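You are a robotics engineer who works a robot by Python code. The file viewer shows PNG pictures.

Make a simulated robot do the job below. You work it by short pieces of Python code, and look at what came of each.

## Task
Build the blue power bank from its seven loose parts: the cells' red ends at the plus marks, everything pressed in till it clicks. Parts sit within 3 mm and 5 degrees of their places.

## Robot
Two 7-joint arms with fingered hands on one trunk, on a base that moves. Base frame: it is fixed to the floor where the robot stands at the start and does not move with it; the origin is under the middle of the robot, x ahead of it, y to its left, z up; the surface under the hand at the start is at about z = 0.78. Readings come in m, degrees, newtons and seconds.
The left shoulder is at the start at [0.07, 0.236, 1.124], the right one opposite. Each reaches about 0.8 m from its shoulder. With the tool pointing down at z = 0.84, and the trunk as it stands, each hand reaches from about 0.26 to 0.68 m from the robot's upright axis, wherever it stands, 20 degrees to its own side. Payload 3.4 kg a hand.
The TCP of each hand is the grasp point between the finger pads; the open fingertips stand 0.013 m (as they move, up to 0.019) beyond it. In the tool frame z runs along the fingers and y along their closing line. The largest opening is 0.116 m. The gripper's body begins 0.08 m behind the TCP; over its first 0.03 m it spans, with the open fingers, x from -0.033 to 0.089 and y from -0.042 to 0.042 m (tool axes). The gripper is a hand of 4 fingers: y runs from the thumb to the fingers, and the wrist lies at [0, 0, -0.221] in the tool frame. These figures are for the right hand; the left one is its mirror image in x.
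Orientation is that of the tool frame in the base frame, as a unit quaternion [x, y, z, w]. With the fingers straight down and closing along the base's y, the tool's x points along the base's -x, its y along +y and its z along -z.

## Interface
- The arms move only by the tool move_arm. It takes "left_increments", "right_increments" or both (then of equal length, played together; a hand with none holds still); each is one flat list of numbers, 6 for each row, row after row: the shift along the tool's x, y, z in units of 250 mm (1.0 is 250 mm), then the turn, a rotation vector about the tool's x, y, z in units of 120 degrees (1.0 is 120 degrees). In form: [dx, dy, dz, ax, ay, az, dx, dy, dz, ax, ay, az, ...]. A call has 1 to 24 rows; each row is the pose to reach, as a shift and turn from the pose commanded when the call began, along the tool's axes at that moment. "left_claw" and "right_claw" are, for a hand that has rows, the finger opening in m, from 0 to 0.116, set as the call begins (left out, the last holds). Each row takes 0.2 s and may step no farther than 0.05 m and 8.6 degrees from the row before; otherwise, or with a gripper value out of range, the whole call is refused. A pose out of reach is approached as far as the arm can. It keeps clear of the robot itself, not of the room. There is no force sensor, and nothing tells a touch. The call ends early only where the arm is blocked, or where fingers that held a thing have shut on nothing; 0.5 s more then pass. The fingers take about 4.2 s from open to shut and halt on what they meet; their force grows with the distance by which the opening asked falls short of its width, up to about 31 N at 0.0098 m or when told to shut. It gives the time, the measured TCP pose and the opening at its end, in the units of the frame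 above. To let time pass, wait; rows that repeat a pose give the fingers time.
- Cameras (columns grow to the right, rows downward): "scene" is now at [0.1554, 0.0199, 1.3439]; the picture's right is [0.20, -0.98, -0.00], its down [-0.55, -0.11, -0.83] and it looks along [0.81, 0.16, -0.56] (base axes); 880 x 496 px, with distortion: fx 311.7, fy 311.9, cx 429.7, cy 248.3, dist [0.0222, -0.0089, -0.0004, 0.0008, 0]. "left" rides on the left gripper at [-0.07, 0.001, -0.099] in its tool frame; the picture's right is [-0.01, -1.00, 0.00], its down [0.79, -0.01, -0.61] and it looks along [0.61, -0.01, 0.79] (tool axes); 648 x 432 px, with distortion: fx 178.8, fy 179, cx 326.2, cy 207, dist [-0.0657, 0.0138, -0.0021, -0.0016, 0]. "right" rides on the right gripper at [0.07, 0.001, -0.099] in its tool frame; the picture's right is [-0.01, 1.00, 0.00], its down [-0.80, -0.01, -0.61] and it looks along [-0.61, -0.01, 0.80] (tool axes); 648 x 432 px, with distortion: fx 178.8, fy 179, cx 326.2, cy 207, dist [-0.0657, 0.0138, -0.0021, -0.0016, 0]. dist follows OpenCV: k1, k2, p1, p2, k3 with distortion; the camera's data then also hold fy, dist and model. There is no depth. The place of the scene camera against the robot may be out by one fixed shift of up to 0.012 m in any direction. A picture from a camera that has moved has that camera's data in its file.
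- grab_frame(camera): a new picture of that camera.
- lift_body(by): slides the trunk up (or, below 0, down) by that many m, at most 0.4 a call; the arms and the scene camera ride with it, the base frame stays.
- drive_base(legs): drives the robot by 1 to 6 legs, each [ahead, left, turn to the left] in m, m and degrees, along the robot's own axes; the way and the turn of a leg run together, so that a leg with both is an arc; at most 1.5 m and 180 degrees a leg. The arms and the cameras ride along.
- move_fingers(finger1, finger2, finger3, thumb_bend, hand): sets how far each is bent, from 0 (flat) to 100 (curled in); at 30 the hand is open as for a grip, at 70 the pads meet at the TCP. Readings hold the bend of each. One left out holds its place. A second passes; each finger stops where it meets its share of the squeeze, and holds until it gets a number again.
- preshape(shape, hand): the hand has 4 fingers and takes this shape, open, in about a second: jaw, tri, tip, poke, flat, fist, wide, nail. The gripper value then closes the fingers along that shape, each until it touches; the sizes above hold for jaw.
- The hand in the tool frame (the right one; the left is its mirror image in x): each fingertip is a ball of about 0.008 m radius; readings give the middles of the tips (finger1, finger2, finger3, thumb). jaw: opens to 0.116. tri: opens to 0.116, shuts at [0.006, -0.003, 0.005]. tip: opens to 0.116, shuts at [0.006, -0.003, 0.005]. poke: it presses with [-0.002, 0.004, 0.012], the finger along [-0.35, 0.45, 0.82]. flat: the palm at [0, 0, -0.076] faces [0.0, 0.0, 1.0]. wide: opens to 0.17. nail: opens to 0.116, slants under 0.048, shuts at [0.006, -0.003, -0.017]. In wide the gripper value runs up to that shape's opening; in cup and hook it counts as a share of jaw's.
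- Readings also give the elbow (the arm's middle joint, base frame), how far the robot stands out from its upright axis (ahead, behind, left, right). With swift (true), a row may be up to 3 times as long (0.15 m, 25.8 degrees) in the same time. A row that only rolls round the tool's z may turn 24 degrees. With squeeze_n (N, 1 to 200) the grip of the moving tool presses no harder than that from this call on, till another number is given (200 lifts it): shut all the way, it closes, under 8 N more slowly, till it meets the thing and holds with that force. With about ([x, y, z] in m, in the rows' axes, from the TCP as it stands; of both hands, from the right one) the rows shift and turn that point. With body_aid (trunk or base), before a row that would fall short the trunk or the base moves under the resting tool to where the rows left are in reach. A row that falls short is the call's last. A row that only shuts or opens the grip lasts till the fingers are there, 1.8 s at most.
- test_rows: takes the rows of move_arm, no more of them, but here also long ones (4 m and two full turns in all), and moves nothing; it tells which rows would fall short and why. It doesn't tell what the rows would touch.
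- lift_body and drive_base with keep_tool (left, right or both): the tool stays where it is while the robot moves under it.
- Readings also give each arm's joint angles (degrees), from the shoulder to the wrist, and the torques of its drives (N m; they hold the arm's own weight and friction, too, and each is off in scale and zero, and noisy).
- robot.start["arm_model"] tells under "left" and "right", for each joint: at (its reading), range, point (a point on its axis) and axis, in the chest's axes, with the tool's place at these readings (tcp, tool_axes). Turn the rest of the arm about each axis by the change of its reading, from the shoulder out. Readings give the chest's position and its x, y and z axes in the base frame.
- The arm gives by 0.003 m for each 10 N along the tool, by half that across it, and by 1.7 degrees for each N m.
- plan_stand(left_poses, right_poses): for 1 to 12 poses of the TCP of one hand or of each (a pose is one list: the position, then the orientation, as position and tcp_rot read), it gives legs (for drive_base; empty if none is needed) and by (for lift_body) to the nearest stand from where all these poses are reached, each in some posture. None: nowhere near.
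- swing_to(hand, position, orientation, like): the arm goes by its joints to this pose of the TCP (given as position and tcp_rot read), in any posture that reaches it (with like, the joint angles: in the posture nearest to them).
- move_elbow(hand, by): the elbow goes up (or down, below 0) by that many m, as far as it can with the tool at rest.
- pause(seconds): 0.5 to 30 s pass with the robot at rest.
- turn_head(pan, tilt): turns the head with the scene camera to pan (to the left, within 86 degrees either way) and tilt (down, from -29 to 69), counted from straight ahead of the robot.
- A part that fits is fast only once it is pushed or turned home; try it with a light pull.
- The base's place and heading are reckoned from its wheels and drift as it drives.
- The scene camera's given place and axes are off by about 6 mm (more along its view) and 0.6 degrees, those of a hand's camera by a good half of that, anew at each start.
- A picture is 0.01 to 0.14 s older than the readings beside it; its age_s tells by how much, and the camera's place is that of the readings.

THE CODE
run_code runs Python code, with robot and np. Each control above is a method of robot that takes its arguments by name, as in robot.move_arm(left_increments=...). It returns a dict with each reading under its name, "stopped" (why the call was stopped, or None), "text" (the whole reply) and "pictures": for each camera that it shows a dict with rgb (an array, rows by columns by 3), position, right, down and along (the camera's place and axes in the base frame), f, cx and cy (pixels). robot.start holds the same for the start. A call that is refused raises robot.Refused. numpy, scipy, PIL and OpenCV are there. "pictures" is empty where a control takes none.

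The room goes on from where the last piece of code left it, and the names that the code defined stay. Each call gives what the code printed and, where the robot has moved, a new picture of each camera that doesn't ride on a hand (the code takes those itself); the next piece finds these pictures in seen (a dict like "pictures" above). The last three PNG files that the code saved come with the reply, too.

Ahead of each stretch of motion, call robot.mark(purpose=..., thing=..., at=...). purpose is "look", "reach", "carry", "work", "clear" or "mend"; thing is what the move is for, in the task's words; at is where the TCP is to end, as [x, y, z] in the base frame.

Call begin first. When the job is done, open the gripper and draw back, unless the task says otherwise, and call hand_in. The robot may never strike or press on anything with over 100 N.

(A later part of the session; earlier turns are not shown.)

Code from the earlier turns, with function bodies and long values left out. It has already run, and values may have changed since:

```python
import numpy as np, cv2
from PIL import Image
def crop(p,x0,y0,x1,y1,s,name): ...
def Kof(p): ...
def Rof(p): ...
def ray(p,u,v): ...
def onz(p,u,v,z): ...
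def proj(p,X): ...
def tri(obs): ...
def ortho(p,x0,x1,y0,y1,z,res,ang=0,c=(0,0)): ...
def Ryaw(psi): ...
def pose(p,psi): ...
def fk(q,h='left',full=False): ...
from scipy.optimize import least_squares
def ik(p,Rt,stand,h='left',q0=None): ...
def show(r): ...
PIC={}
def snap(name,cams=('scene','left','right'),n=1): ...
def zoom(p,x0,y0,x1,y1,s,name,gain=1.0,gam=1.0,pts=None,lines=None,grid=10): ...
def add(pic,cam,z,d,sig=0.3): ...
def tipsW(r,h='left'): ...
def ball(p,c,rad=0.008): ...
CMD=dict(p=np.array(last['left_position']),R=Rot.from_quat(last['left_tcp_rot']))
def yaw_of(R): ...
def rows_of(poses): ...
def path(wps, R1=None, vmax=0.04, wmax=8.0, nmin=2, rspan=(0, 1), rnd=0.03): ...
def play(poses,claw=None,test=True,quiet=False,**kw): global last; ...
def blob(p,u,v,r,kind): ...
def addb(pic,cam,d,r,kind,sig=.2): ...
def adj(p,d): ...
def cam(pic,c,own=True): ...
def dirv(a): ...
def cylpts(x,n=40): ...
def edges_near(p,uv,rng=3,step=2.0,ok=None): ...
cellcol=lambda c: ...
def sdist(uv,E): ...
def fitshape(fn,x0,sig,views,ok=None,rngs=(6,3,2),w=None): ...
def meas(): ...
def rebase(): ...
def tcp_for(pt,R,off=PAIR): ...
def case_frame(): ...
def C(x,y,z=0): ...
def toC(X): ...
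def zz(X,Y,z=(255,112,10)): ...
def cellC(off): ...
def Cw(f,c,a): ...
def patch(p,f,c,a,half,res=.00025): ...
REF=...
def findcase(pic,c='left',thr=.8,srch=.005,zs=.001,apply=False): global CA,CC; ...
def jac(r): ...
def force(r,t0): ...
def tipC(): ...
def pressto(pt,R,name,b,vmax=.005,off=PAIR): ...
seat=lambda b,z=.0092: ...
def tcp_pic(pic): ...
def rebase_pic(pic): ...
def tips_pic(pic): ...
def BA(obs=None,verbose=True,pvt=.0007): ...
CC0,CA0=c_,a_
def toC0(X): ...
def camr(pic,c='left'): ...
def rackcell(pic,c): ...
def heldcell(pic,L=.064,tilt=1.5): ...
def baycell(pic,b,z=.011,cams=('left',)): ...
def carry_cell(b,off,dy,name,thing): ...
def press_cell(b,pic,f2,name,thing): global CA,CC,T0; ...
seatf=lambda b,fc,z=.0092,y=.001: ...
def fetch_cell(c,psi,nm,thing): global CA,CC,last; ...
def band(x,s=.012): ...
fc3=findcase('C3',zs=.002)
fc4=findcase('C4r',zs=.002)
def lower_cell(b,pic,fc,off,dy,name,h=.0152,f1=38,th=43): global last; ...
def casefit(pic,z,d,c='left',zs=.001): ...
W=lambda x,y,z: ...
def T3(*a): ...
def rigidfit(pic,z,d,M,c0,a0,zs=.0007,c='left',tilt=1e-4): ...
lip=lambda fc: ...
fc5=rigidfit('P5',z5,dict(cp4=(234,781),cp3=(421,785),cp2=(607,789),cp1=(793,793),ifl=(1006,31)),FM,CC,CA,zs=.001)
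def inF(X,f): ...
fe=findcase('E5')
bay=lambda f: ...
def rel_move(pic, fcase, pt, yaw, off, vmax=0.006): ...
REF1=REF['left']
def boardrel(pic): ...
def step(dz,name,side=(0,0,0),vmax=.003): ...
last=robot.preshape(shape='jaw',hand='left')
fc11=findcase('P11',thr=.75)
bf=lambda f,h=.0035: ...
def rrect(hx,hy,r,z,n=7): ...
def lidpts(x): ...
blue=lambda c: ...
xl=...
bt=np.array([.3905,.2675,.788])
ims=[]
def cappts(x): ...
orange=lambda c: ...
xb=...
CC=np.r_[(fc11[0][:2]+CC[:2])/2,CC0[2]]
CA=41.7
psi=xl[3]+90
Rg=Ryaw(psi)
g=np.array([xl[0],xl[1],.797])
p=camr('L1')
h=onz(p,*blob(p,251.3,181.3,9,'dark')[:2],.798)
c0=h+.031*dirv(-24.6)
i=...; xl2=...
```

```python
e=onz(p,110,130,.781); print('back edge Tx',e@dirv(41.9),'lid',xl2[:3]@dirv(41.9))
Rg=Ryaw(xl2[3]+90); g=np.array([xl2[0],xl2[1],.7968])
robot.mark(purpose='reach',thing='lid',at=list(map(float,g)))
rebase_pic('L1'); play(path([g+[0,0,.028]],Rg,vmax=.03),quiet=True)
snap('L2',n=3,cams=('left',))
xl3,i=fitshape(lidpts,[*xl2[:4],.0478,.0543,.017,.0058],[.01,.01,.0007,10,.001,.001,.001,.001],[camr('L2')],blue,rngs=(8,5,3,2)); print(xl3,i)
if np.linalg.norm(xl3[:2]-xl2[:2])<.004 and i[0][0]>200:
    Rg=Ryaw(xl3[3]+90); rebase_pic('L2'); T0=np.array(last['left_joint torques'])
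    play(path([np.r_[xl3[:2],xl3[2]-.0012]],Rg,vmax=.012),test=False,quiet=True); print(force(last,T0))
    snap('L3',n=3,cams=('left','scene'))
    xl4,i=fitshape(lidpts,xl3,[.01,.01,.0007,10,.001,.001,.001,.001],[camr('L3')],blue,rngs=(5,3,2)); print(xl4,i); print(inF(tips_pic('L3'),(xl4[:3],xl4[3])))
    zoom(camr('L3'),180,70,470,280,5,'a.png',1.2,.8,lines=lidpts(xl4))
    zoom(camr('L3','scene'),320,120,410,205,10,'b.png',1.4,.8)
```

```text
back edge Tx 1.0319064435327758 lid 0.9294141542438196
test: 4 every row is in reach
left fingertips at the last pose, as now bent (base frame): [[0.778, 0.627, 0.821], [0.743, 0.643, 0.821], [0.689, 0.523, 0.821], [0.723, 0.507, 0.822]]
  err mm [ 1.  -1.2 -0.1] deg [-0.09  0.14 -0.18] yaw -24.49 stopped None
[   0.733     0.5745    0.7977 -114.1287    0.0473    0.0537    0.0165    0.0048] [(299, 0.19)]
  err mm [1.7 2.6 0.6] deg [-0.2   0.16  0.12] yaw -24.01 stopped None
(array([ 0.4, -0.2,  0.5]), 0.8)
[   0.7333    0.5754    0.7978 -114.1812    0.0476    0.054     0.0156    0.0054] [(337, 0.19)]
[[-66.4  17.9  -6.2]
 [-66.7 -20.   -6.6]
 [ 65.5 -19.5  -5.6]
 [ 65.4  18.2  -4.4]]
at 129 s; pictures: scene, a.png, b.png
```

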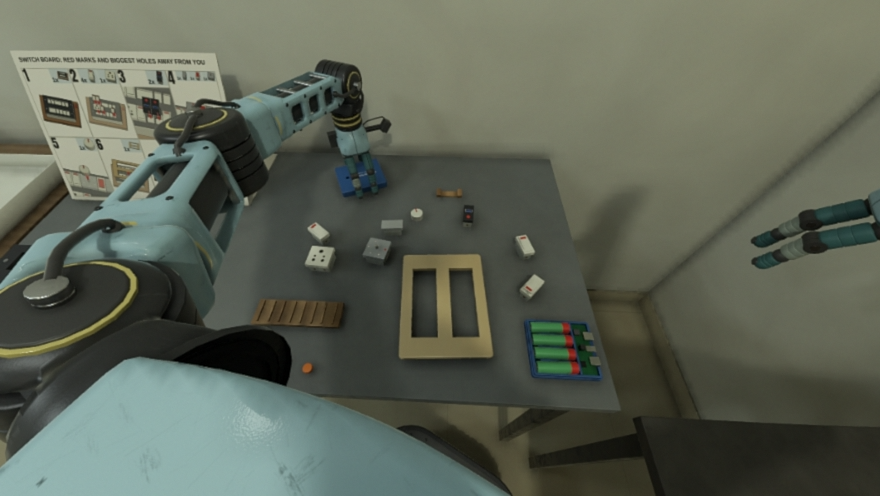

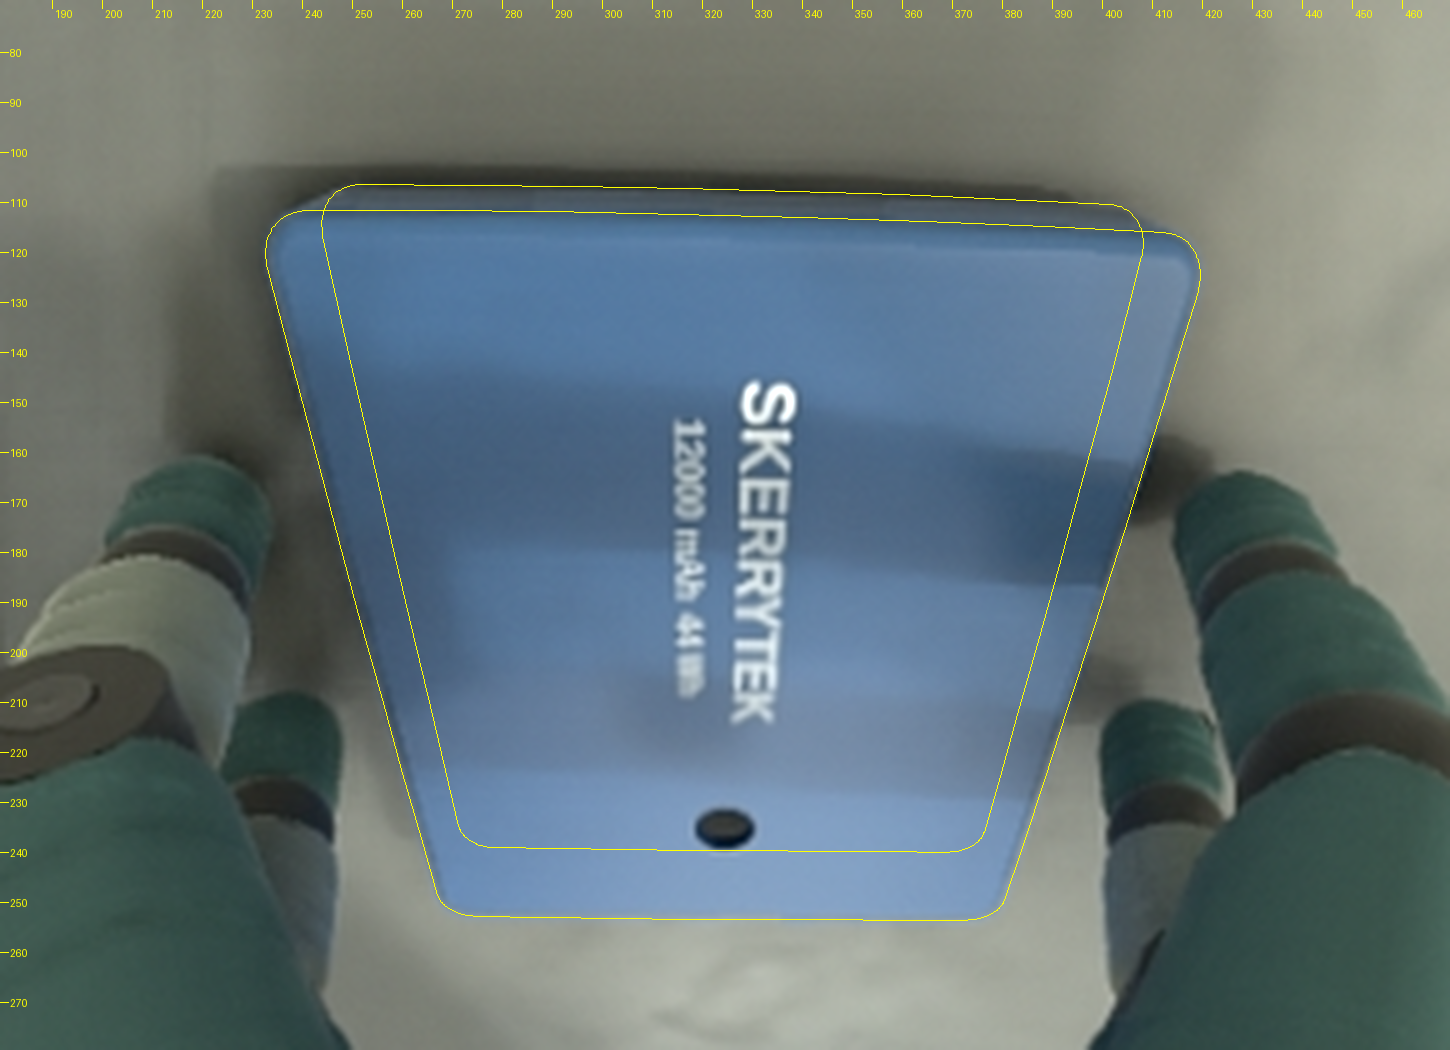

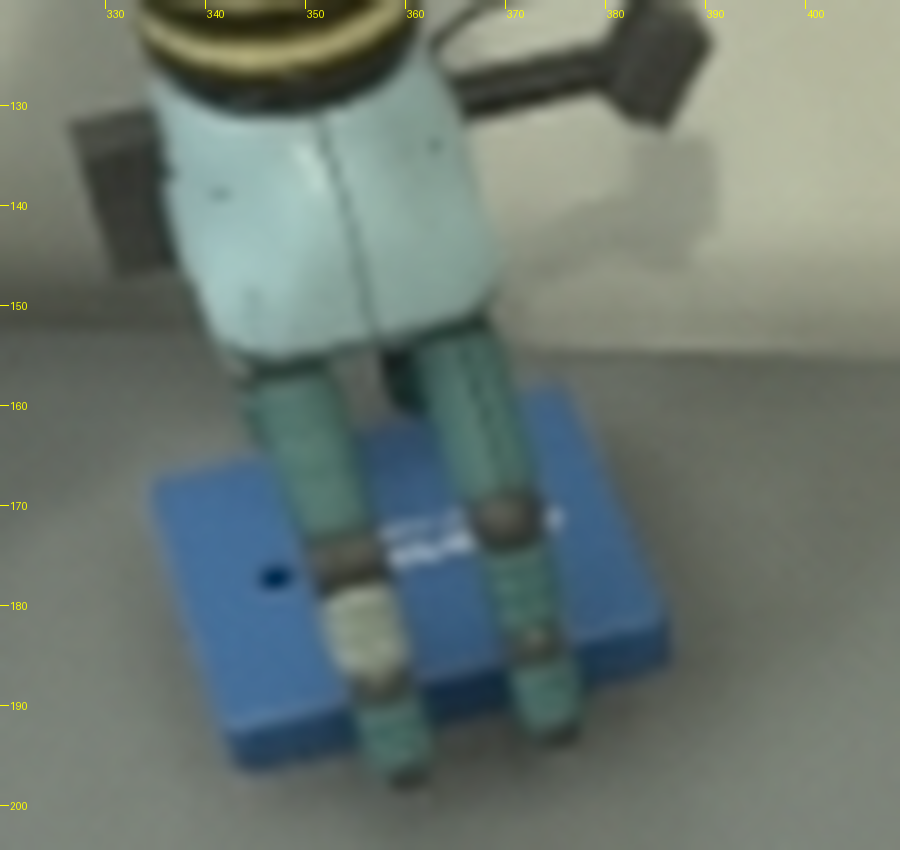

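```python
play([(CMD['p']-[0,0,.001],CMD['R'])]*5,claw=.082,test=False); print(force(last,T0))
snap('L4',n=3,cams=('left',))
LD=[.0476,.054,.0163,.0054]
def lidfit(pic,c,a,zs=.0007):
    x,i=fitshape(lidpts,[*c,a,*LD],[.01,.01,zs,10,1e-5,1e-5,.0005,.0005],[camr(pic)],blue,rngs=(6,3,2)); tp,tR=tcp_pic(pic)
    o=tR.inv().apply(x[:3]-tp); d=x[3]+90-yaw_of(tR); print(x,i,'in tool',o,round(d,2),'hole',blob(camr(pic),*proj(camr(pic),Cw([0,-.0315,0],x[:3],x[3]))[0],10,'dark')); return x,o,d
x,loff,ldy=lidfit('L4',xl4[:3],xl4[3]); tR4=tcp_pic('L4')[1]; print(np.degrees((tR4*Ryaw(yaw_of(tR4)).inv()).as_rotvec()))
robot.mark(purpose='carry',thing='lid',at=list(map(float,C(0,-.015,.02))))
play(path([CMD['p']+[0,0,.025]],vmax=.01),test=False)
snap('L5',n=3,cams=('left','scene')); tp,tR=tcp_pic('L5')
x,o5,d5=lidfit('L5',tp+tR.apply(loff),yaw_of(tR)+ldy-90,.003)
zoom(camr('L5'),180,70,470,280,5,'a.png',1.2,.8,lines=lidpts(x))
```

```text
t 131.5 stopped None pos [0.7334, 0.5755, 0.7969] rot [0.207, 0.978, -0.001, -0.002] w 0.0894
  q [72.7, 49.8, -77.8, 42.6, -96.7, 81.2, -136.0] tq [12.59, 3.12, 4.61, 0.66, 0.04, -0.03, -0.08]
  tips [[-0.0191, 0.0533, 0.0048], [0.0192, 0.0543, 0.0047], [0.0187, -0.052, 0.005], [-0.0194, -0.0517, 0.0043]] bend [38.0, 38.0, 40.0, 41.0]
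  err mm [0.4 1.  1.4] deg [-0.06  0.25  0.23] yaw -23.9 stopped None
(array([ 0.2,  0.1, -0.1]), 0.1)
[   0.7336    0.5771    0.7986 -113.3257    0.0476    0.054     0.0163    0.0051] [(304, 0.2)] in tool [-0.0006  0.0014 -0.0015] 0.52 hole (np.float64(322.5576739467717), np.float64(235.91499582289055), 77.58333333333333)
[-0.118   0.2763  0.0004]
t 132.7 stopped None pos [0.7332, 0.5765, 0.8213] rot [0.207, 0.978, -0.002, -0.001] w 0.0895
  q [75.1, 51.7, -77.5, 45.7, -97.0, 84.1, -134.7] tq [13.11, 2.61, 4.83, 0.23, 0.04, 0.1, -0.11]
  tips [[-0.0191, 0.0533, 0.0048], [0.0192, 0.0543, 0.0047], [0.0187, -0.052, 0.005], [-0.0194, -0.0517, 0.0043]] bend [38.0, 38.0, 40.0, 41.0]
  err mm [0.2 2.  0.8] deg [-0.2   0.16  0.23] yaw -23.9 stopped None
[   0.7339    0.5758    0.823  -113.4054    0.0476    0.054     0.0158    0.0054] [(339, 0.18)] in tool [-0.0007  0.0013 -0.0014] 0.4 hole (np.float64(322.46497099509145), np.float64(237.59616242748774), 41.5)
at 133 s; pictures: scene, a.png
```

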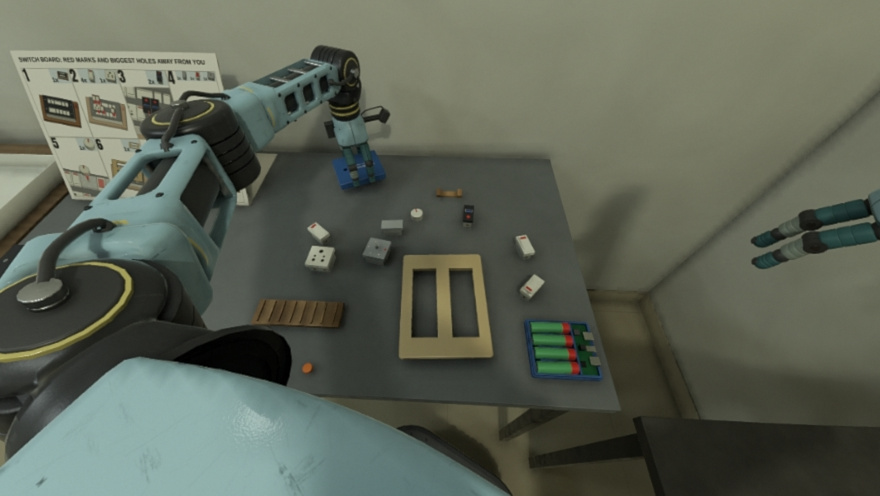

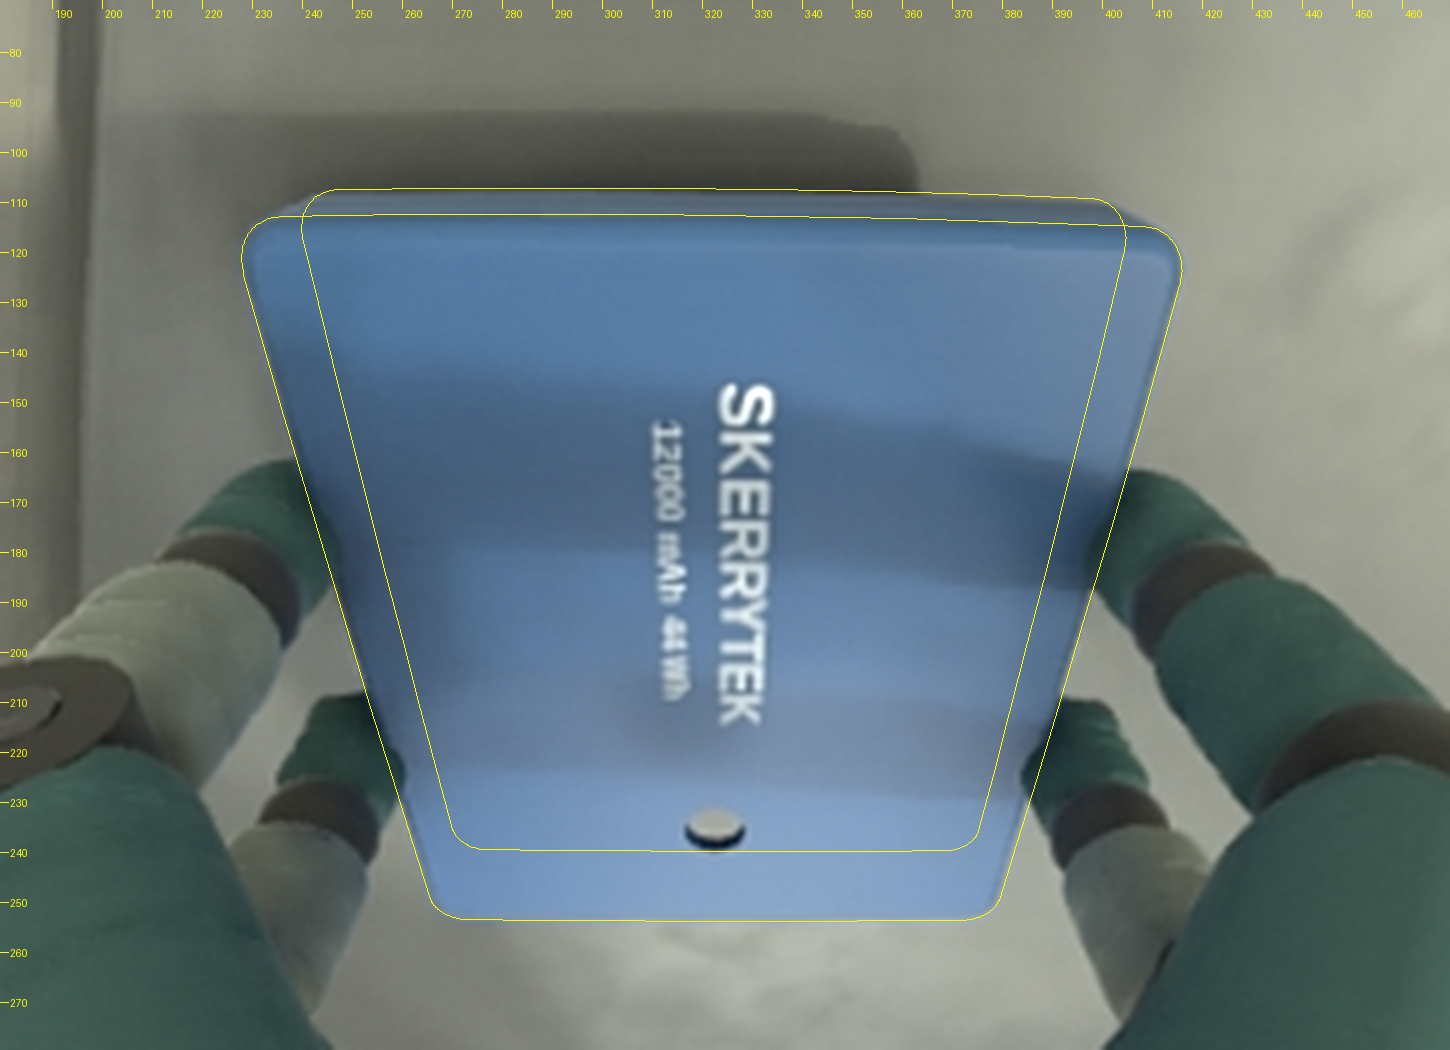

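```python
loff=(loff+o5)/2; ldy=.45; YC=-.01485
Rp=Ryaw(CA+90-ldy); g=tcp_for(C(0,YC,.047),Rp,loff)
rebase_pic('L5'); play(path([CMD['p']+[-.02,-.04,.05],g+[0,0,.045],g],Rp,vmax=.035,rspan=(.04,.93),rnd=.035))
snap('L6',n=4)
def casepts(x,z0=-.0025,z1=.005): return [Cw(rrect(.0476,.054,.0054,z)+[0,YC,0],np.array(x[:3]),x[3]) for z in (z0,z1)]+[Cw(rrect(.0455,.0519,.0033,.0093)+[0,YC,0],np.array(x[:3]),x[3])]
def lidnow(pic):
    tp,tR=tcp_pic(pic); return [*(tp+tR.apply(loff)),yaw_of(tR)+ldy-90,*LD]
zoom(camr('L6'),215,80,430,150,7,'a.png',1.4,.75)
zoom(camr('L6'),215,80,430,150,7,'b.png',1.4,.75,lines=casepts([*CC,CA])+lidpts(lidnow('L6')))
zoom(camr('P11'),235,0,415,190,6,'c.png',1.3,.75,lines=casepts([*fc11[0],fc11[1]]))
print(inF(lidnow('L6')[:3],(CC,CA)),lidnow('L6')[3]-CA)
```

```text
test: 23 every row is in reach
left fingertips at the last pose, as now bent (base frame): [[0.65, -0.023, 0.822], [0.675, -0.052, 0.822], [0.755, 0.018, 0.822], [0.73, 0.046, 0.823]]
t 138.7 stopped None pos [0.7035, -0.0029, 0.8271] rot [0.911, -0.413, 0.002, -0.001] w 0.0895
  q [71.0, 8.0, -84.7, 95.5, -108.9, 94.0, 112.8] tq [11.87, -2.13, 6.38, 1.33, 0.05, 0.06, -0.11]
  tips [[-0.0191, 0.0533, 0.0048], [0.0192, 0.0543, 0.0047], [0.0187, -0.052, 0.005], [-0.0194, -0.0517, 0.0043]] bend [38.0, 38.0, 40.0, 41.0]
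  err mm [-0.2  0.4 -1.7] deg [ 0.01 -0.26 -0.02] yaw 131.23 stopped None
[  2.4 -12.5  44.6] -0.10683903526431493
at 139 s; pictures: scene, a.png, b.png, c.png
```

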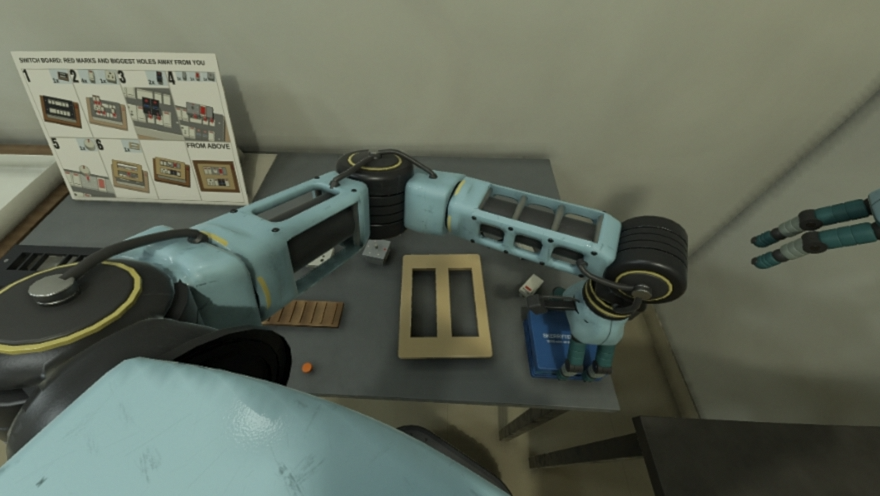

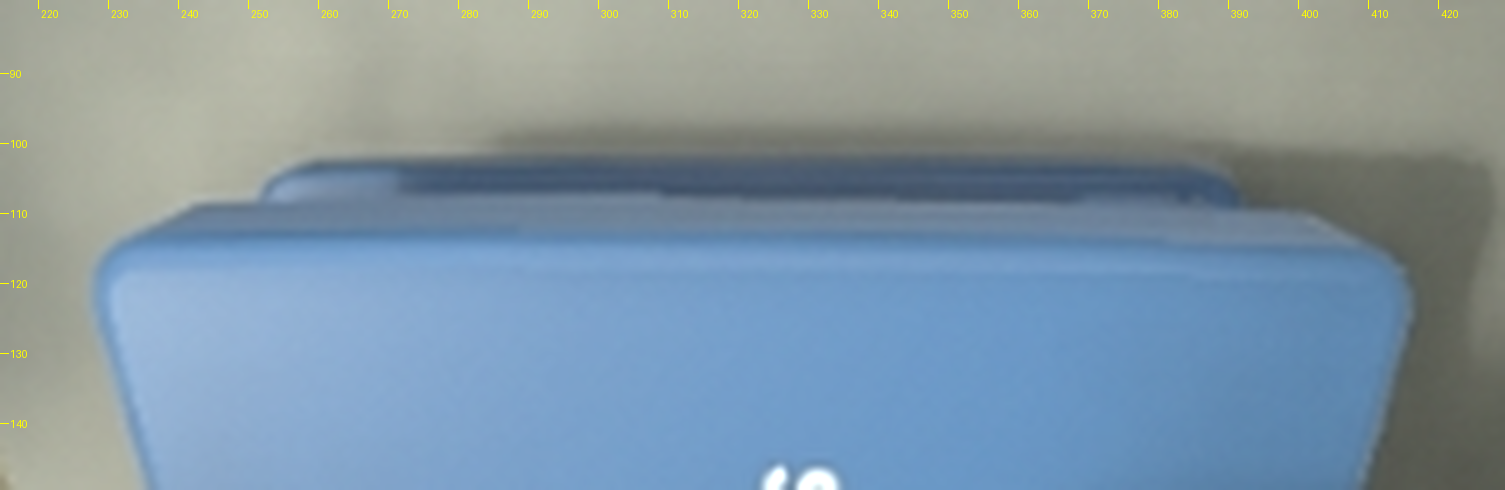

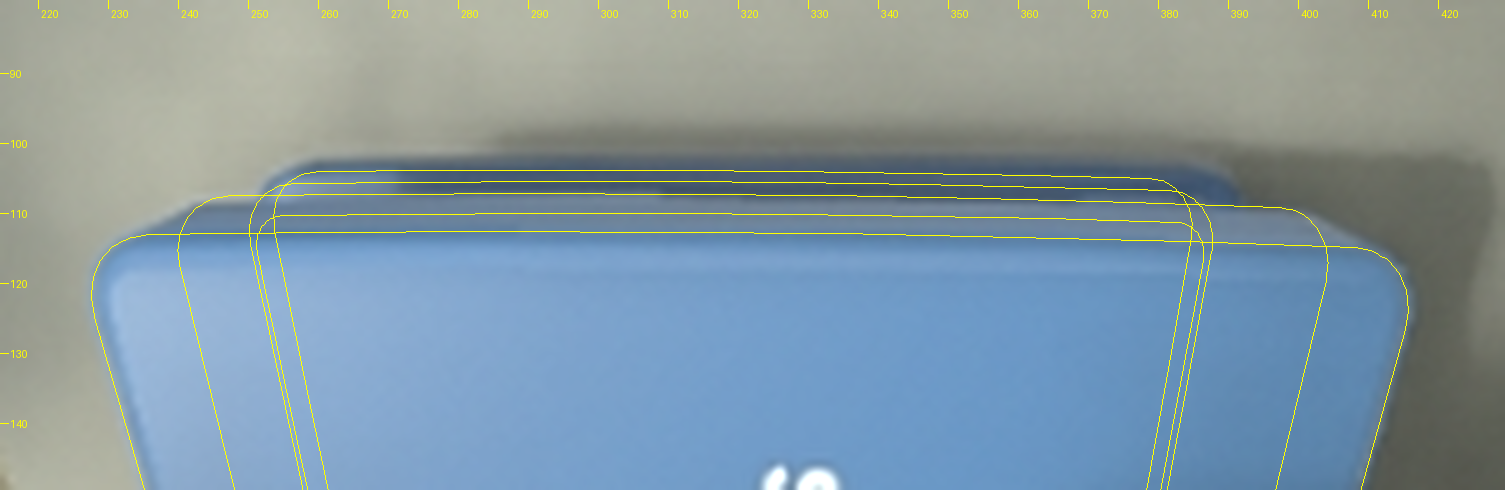

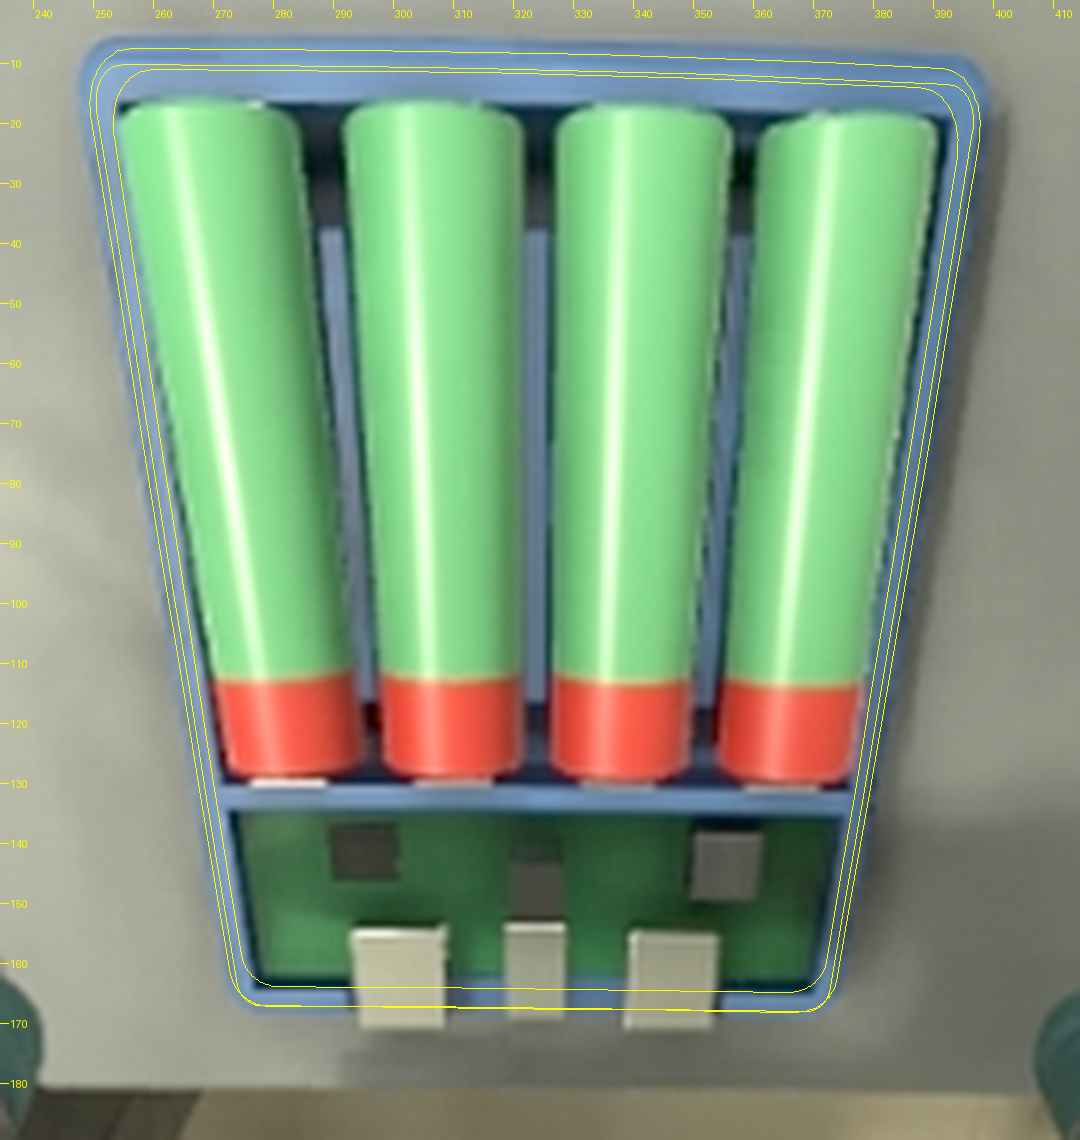

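```python
def fil(hx,hy,r,f,z,sgn):
    return [rrect(hx-f*(1-np.cos(t)),hy-f*(1-np.cos(t)),max(r-f*(1-np.cos(t)),1e-4),z-sgn*f*(1-np.sin(t))) for t in np.radians([0,22,45,68,90])]
def lid2(x): return [Cw(q,np.array(x[:3]),x[3]) for q in fil(x[4],x[5],x[7],x[8],0,1)+[rrect(x[4],x[5],x[7],-x[6])]]
def case2(x): return [Cw(q+[0,YC,0],np.array(x[:3]),x[3]) for q in fil(x[4],x[5],x[7],x[8],-.0025,-1)+[rrect(x[4],x[5],x[7],x[6])]]
REF['left']=REF1
for k,f in [('P11',fc11),('P5',fc5),('E5',fe),('C3',fc3),('C4r',fc4),('D4',(CC0,CA0)),('D6',(CC0,CA0))]:
    pv=cam(k,'left'); x,i=fitshape(case2,[*f[0],f[1],.0487,.0551,.005,.0055,.002],[.002,.002,1e-5,1,.002,.002,1e-5,.001,1e-5],[pv],blue,rngs=(3,2))
    print(k,inF(x[:3],f),round(x[3]-f[1],2),x[4:],i)
for k,x0 in [('L1',xl2),('L2',xl3),('L3',xl4)]:
    x,i=fitshape(lid2,[*x0[:2],.7978,x0[3],.0487,.0551,.0168,.0055,.002],[.005,.005,.0002,3,.002,.002,1e-5,.001,1e-5],[camr(k)],blue,rngs=(3,2))
    h=onz(camr(k),*blob(camr(k),*proj(camr(k),Cw([0,-.0315,0],x[:3],x[3]))[0],10,'dark')[:2],x[2]); print(k,x,i,inF(h,(x[:3],x[3])))
for k in ['L4','L5']:
    x0=lidnow(k); tp,tR=tcp_pic(k)
    x,i=fitshape(lid2,[*x0[:4],.0487,.0551,.0168,.0055,.002],[.005,.005,.003,3,1e-5,1e-5,1e-5,.001,1e-5],[camr(k)],blue,rngs=(3,2))
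    print(k,tR.inv().apply(x[:3]-tp),x[3]+90-yaw_of(tR),i)
```

```text
P11 [-0.5  0.5 -0. ] -0.01 [0.0481 0.0549 0.005  0.0054 0.002 ] [(262, 0.2)]
P5 [-0.3  0.4 -0. ] -0.11 [0.0483 0.0554 0.005  0.0054 0.002 ] [(131, 0.17)]
E5 [ 0.1  0.2 -0. ] -0.33 [0.0487 0.0551 0.005  0.0051 0.002 ] [(255, 0.17)]
C3 [ 0.7  0.  -0. ] -0.22 [0.0479 0.0551 0.005  0.0052 0.002 ] [(219, 0.21)]
C4r [ 0.9 -0.1 -0. ] -0.13 [0.0484 0.0552 0.005  0.0067 0.002 ] [(264, 0.23)]
D4 [ 1.1 -0.2 -0. ] -0.14 [0.048  0.0547 0.005  0.0059 0.002 ] [(192, 0.25)]
D6 [ 0.4 -0.   0. ] 0.21 [0.0489 0.0551 0.005  0.0072 0.002 ] [(197, 0.18)]
L1 [   0.7319    0.5764    0.7978 -114.3027    0.0481    0.0548    0.0168    0.0059    0.002 ] [(350, 0.2)] [  0.3 -31.    0. ]
L2 [   0.7325    0.5748    0.7978 -114.1318    0.0479    0.0542    0.0168    0.0052    0.002 ] [(303, 0.19)] [ -0.2 -30.9   0. ]
L3 [   0.7326    0.5757    0.7978 -114.1871    0.0483    0.0546    0.0168    0.0056    0.002 ] [(337, 0.19)] [ -0.  -30.9   0. ]
L4 [ 0.0007  0.0015 -0.0008] 0.5253452482759791 [(302, 0.2)]
L5 [ 0.0006  0.0013 -0.0006] 0.4118043821187207 [(337, 0.19)]
at 139 s; pictures: none, as the robot has not moved
```

```python
LD2=[.0482,.0548,.0168,.0056,.002]; CD2=[.0482,.0549,.005,.0056,.002]
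x0=lidnow('L5'); tp,tR=tcp_pic('L5')
x,i=fitshape(lid2,[*x0[:4],*LD2],[.005,.005,.003,3]+[1e-5]*5,[camr('L5')],blue,rngs=(3,2)); loff=tR.inv().apply(x[:3]-tp); ldy=x[3]+90-yaw_of(tR); print(loff,ldy)
def lidnow(pic):
    tp,tR=tcp_pic(pic); return np.array([*(tp+tR.apply(loff)),yaw_of(tR)+ldy-90,*LD2])
def case_strip(pic,zs=.0008):
    p=camr(pic); x=np.array([*CC,CA,*CD2]); L_=proj(p,np.concatenate(lid2(lidnow(pic))))
    for rng in (4,2.5,2):
        E=edges_near(p,proj(p,np.concatenate(case2(x))),rng,step=.7,ok=lambda c:c[2]>1.12*c[0])
        E=E[(sdist(L_,E)>.8)&(E[:,1]<125)]
        if len(E)<10: print('no strip'); return None
        def f(y):
            z=x.copy(); z[:3]=CC+y[:3]/1000; z[3]=CA+y[3]
            return np.r_[sdist(proj(p,np.concatenate(case2(z))),E)/.7,y[:2]/3,y[2]/1000/zs,y[3]/1]
        s=least_squares(f,np.zeros(4)+1e-3,loss='soft_l1'); x[:3]=CC+s.x[:3]/1000; x[3]=CA+s.x[3]
    l=lidnow(pic); print('case',inF(x[:3],(CC,CA)),round(x[3],2),len(E),'lid vs case',inF(l[:3],(x[:3],x[3]))-[0,YC*1000,0],round(l[3]-x[3],2)); return x
xc6=case_strip('L6')
zoom(camr('L6'),215,80,430,150,7,'a.png',1.4,.75,lines=[case2(xc6)[i] for i in (0,5)])
tp,tR=tcp_pic('L6'); Rl=tR4.inv()*Ryaw(yaw_of(tR4))   # lid's level frame in the tool
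Rp=Ryaw(xc6[3]+90-ldy)*Rl.inv(); print('lean fix',np.degrees((Rp*tR.inv()).as_rotvec()))
rebase_pic('L6'); play(path([tcp_for(Cw([0,YC,.029],xc6[:3],xc6[3])[0],Rp,loff)],Rp,vmax=.006),test=False,quiet=True)
T0=np.array(last['left_joint torques'])
snap('L7',n=4,cams=('left','scene')); xc7=case_strip('L7')
zoom(camr('L7'),215,80,430,150,7,'b.png',1.4,.75)
zoom(camr('L7','scene'),510,300,620,392,11,'c.png',1.5,.75)
```

```text
[ 0.0002  0.0013 -0.0014] 0.4023564670994979
case [2.  1.  0.1] 41.96 205 lid vs case [ 0.4   0.55 44.5 ] -0.42
lean fix [-0.13   -0.0596  0.4166]
  err mm [-0.7 -1.7  0.4] deg [0.06 0.15 0.18] yaw 131.74 stopped None
case [ 0.   1.6 -1.5] 41.93 198 lid vs case [ 0.8  -0.15 30.6 ] 0.1
at 140 s; pictures: scene, a.png, b.png, c.png
```

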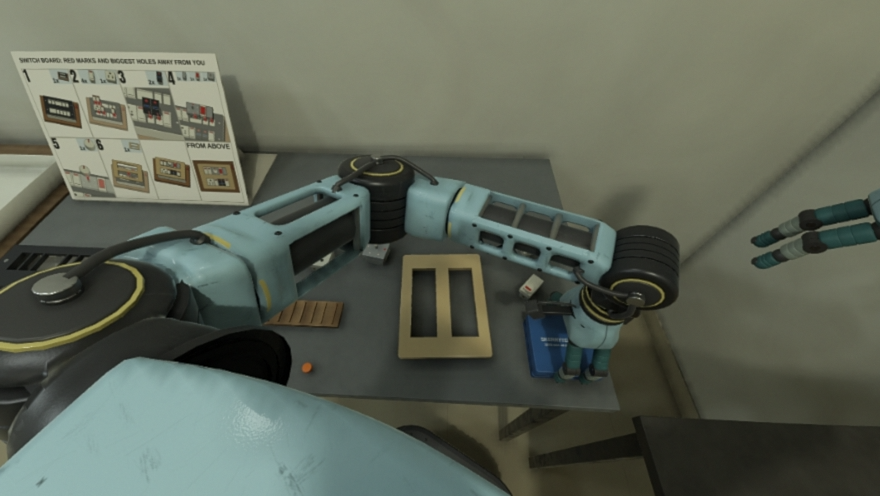

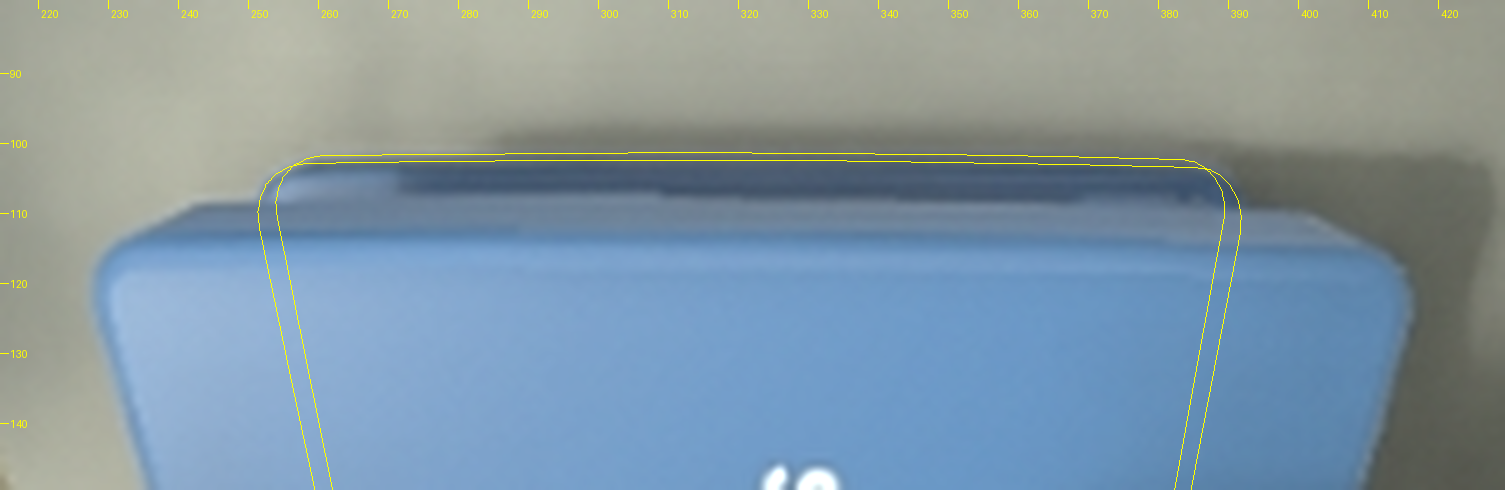

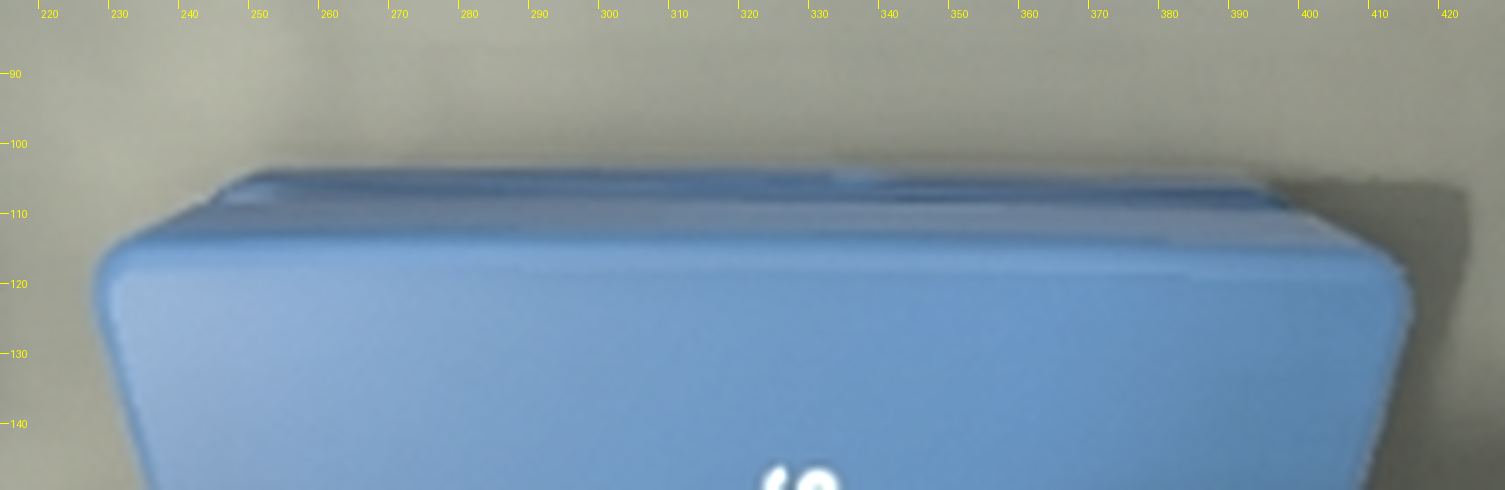

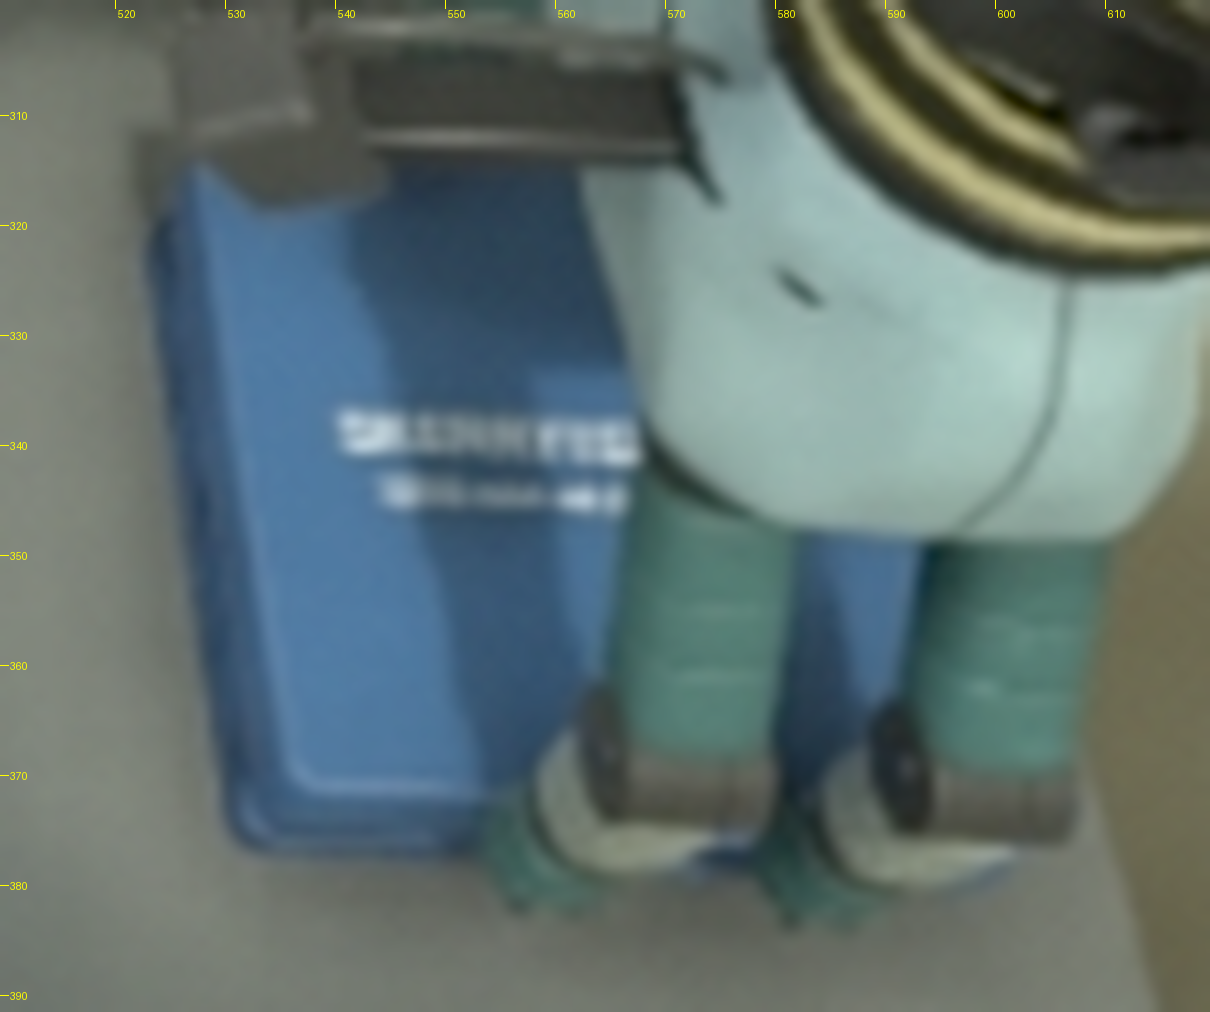

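```python
CC=C(.0008,.0012);CA=41.93
robot.mark(purpose='work',thing='lid',at=list(map(float,CMD['p']-[0,0,.008])))
play(path([CMD['p']-.0006*dirv(CA)-[0,0,.002],CMD['p']-.0006*dirv(CA)-[0,0,.0075]],vmax=.0025,rnd=.001),test=False,quiet=True); print(force(last,T0))
snap('L8',n=3,cams=('left','scene')); xc8=case_strip('L8')
zoom(camr('L8'),215,80,430,150,7,'a.png',1.4,.75)
print(inF(lidnow('L8')[:3],(CC,CA)),last['left_position'])
```

```text
err mm [-1.7 -1.   3.3] deg [0.06 0.15 0.18] yaw 131.74 stopped None
(array([-0.3,  0.4,  4.8]), 4.5)
case [-0.4 -0.1  0. ] 42.74 148 lid vs case [-0.9  -0.35 24.7 ] -0.73
[ -1.1 -15.3  24.7] [0.7019, -0.002, 0.8068]
at 141 s; pictures: scene, a.png
```

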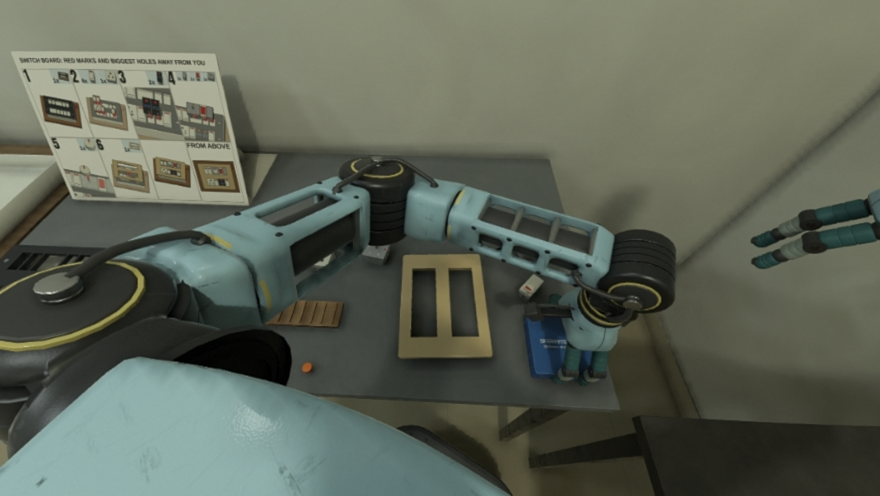

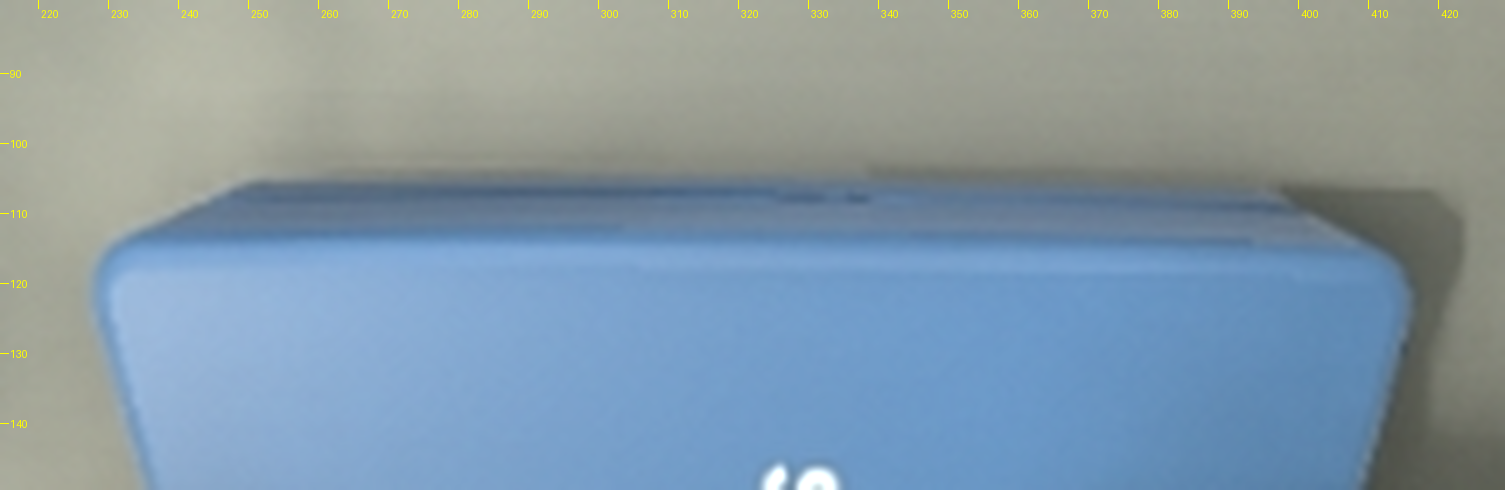

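```python
def hts(pic): return round((lidnow(pic)[2]-CC[2])*1000,1), round((PIC[pic]['r']['left_position'][2]+.0014-CC[2])*1000,1)
F=step(-.005,'L9',vmax=.002); print(hts('L9'))
zoom(camr('L9'),215,80,430,150,7,'a.png',1.4,.75)
if F<22:
    F=step(-.005,'L10',vmax=.002); print(hts('L10'))
    zoom(camr('L10'),215,80,430,150,7,'b.png',1.4,.75)
    zoom(camr('L10'),0,0,648,432,2,'c.png',1.2,.8,grid=50)
```

```text
err mm [ 0.  -1.3  6.7] deg [-0.03 -0.06  0.13] yaw 131.69 stopped None
F (array([-0.6,  0.9, 12.6]), 11.8) [[-0.0191, 0.0533, 0.0048], [0.0192, 0.0543, 0.0047], [0.0187, -0.052, 0.005], [-0.0194, -0.0517, 0.0043]]
(np.float64(24.3), np.float64(23.3))
  err mm [-0.1 -2.  12.3] deg [-0.08 -0.16  0.03] yaw 131.59 stopped None
F (array([-0.1,  0.9, 24.8]), 24.2) [[-0.0191, 0.0533, 0.0048], [0.0192, 0.0543, 0.0047], [0.0187, -0.052, 0.005], [-0.0194, -0.0517, 0.0043]]
(np.float64(21.6), np.float64(23.9))
at 143 s; pictures: scene, a.png, b.png, c.png
```

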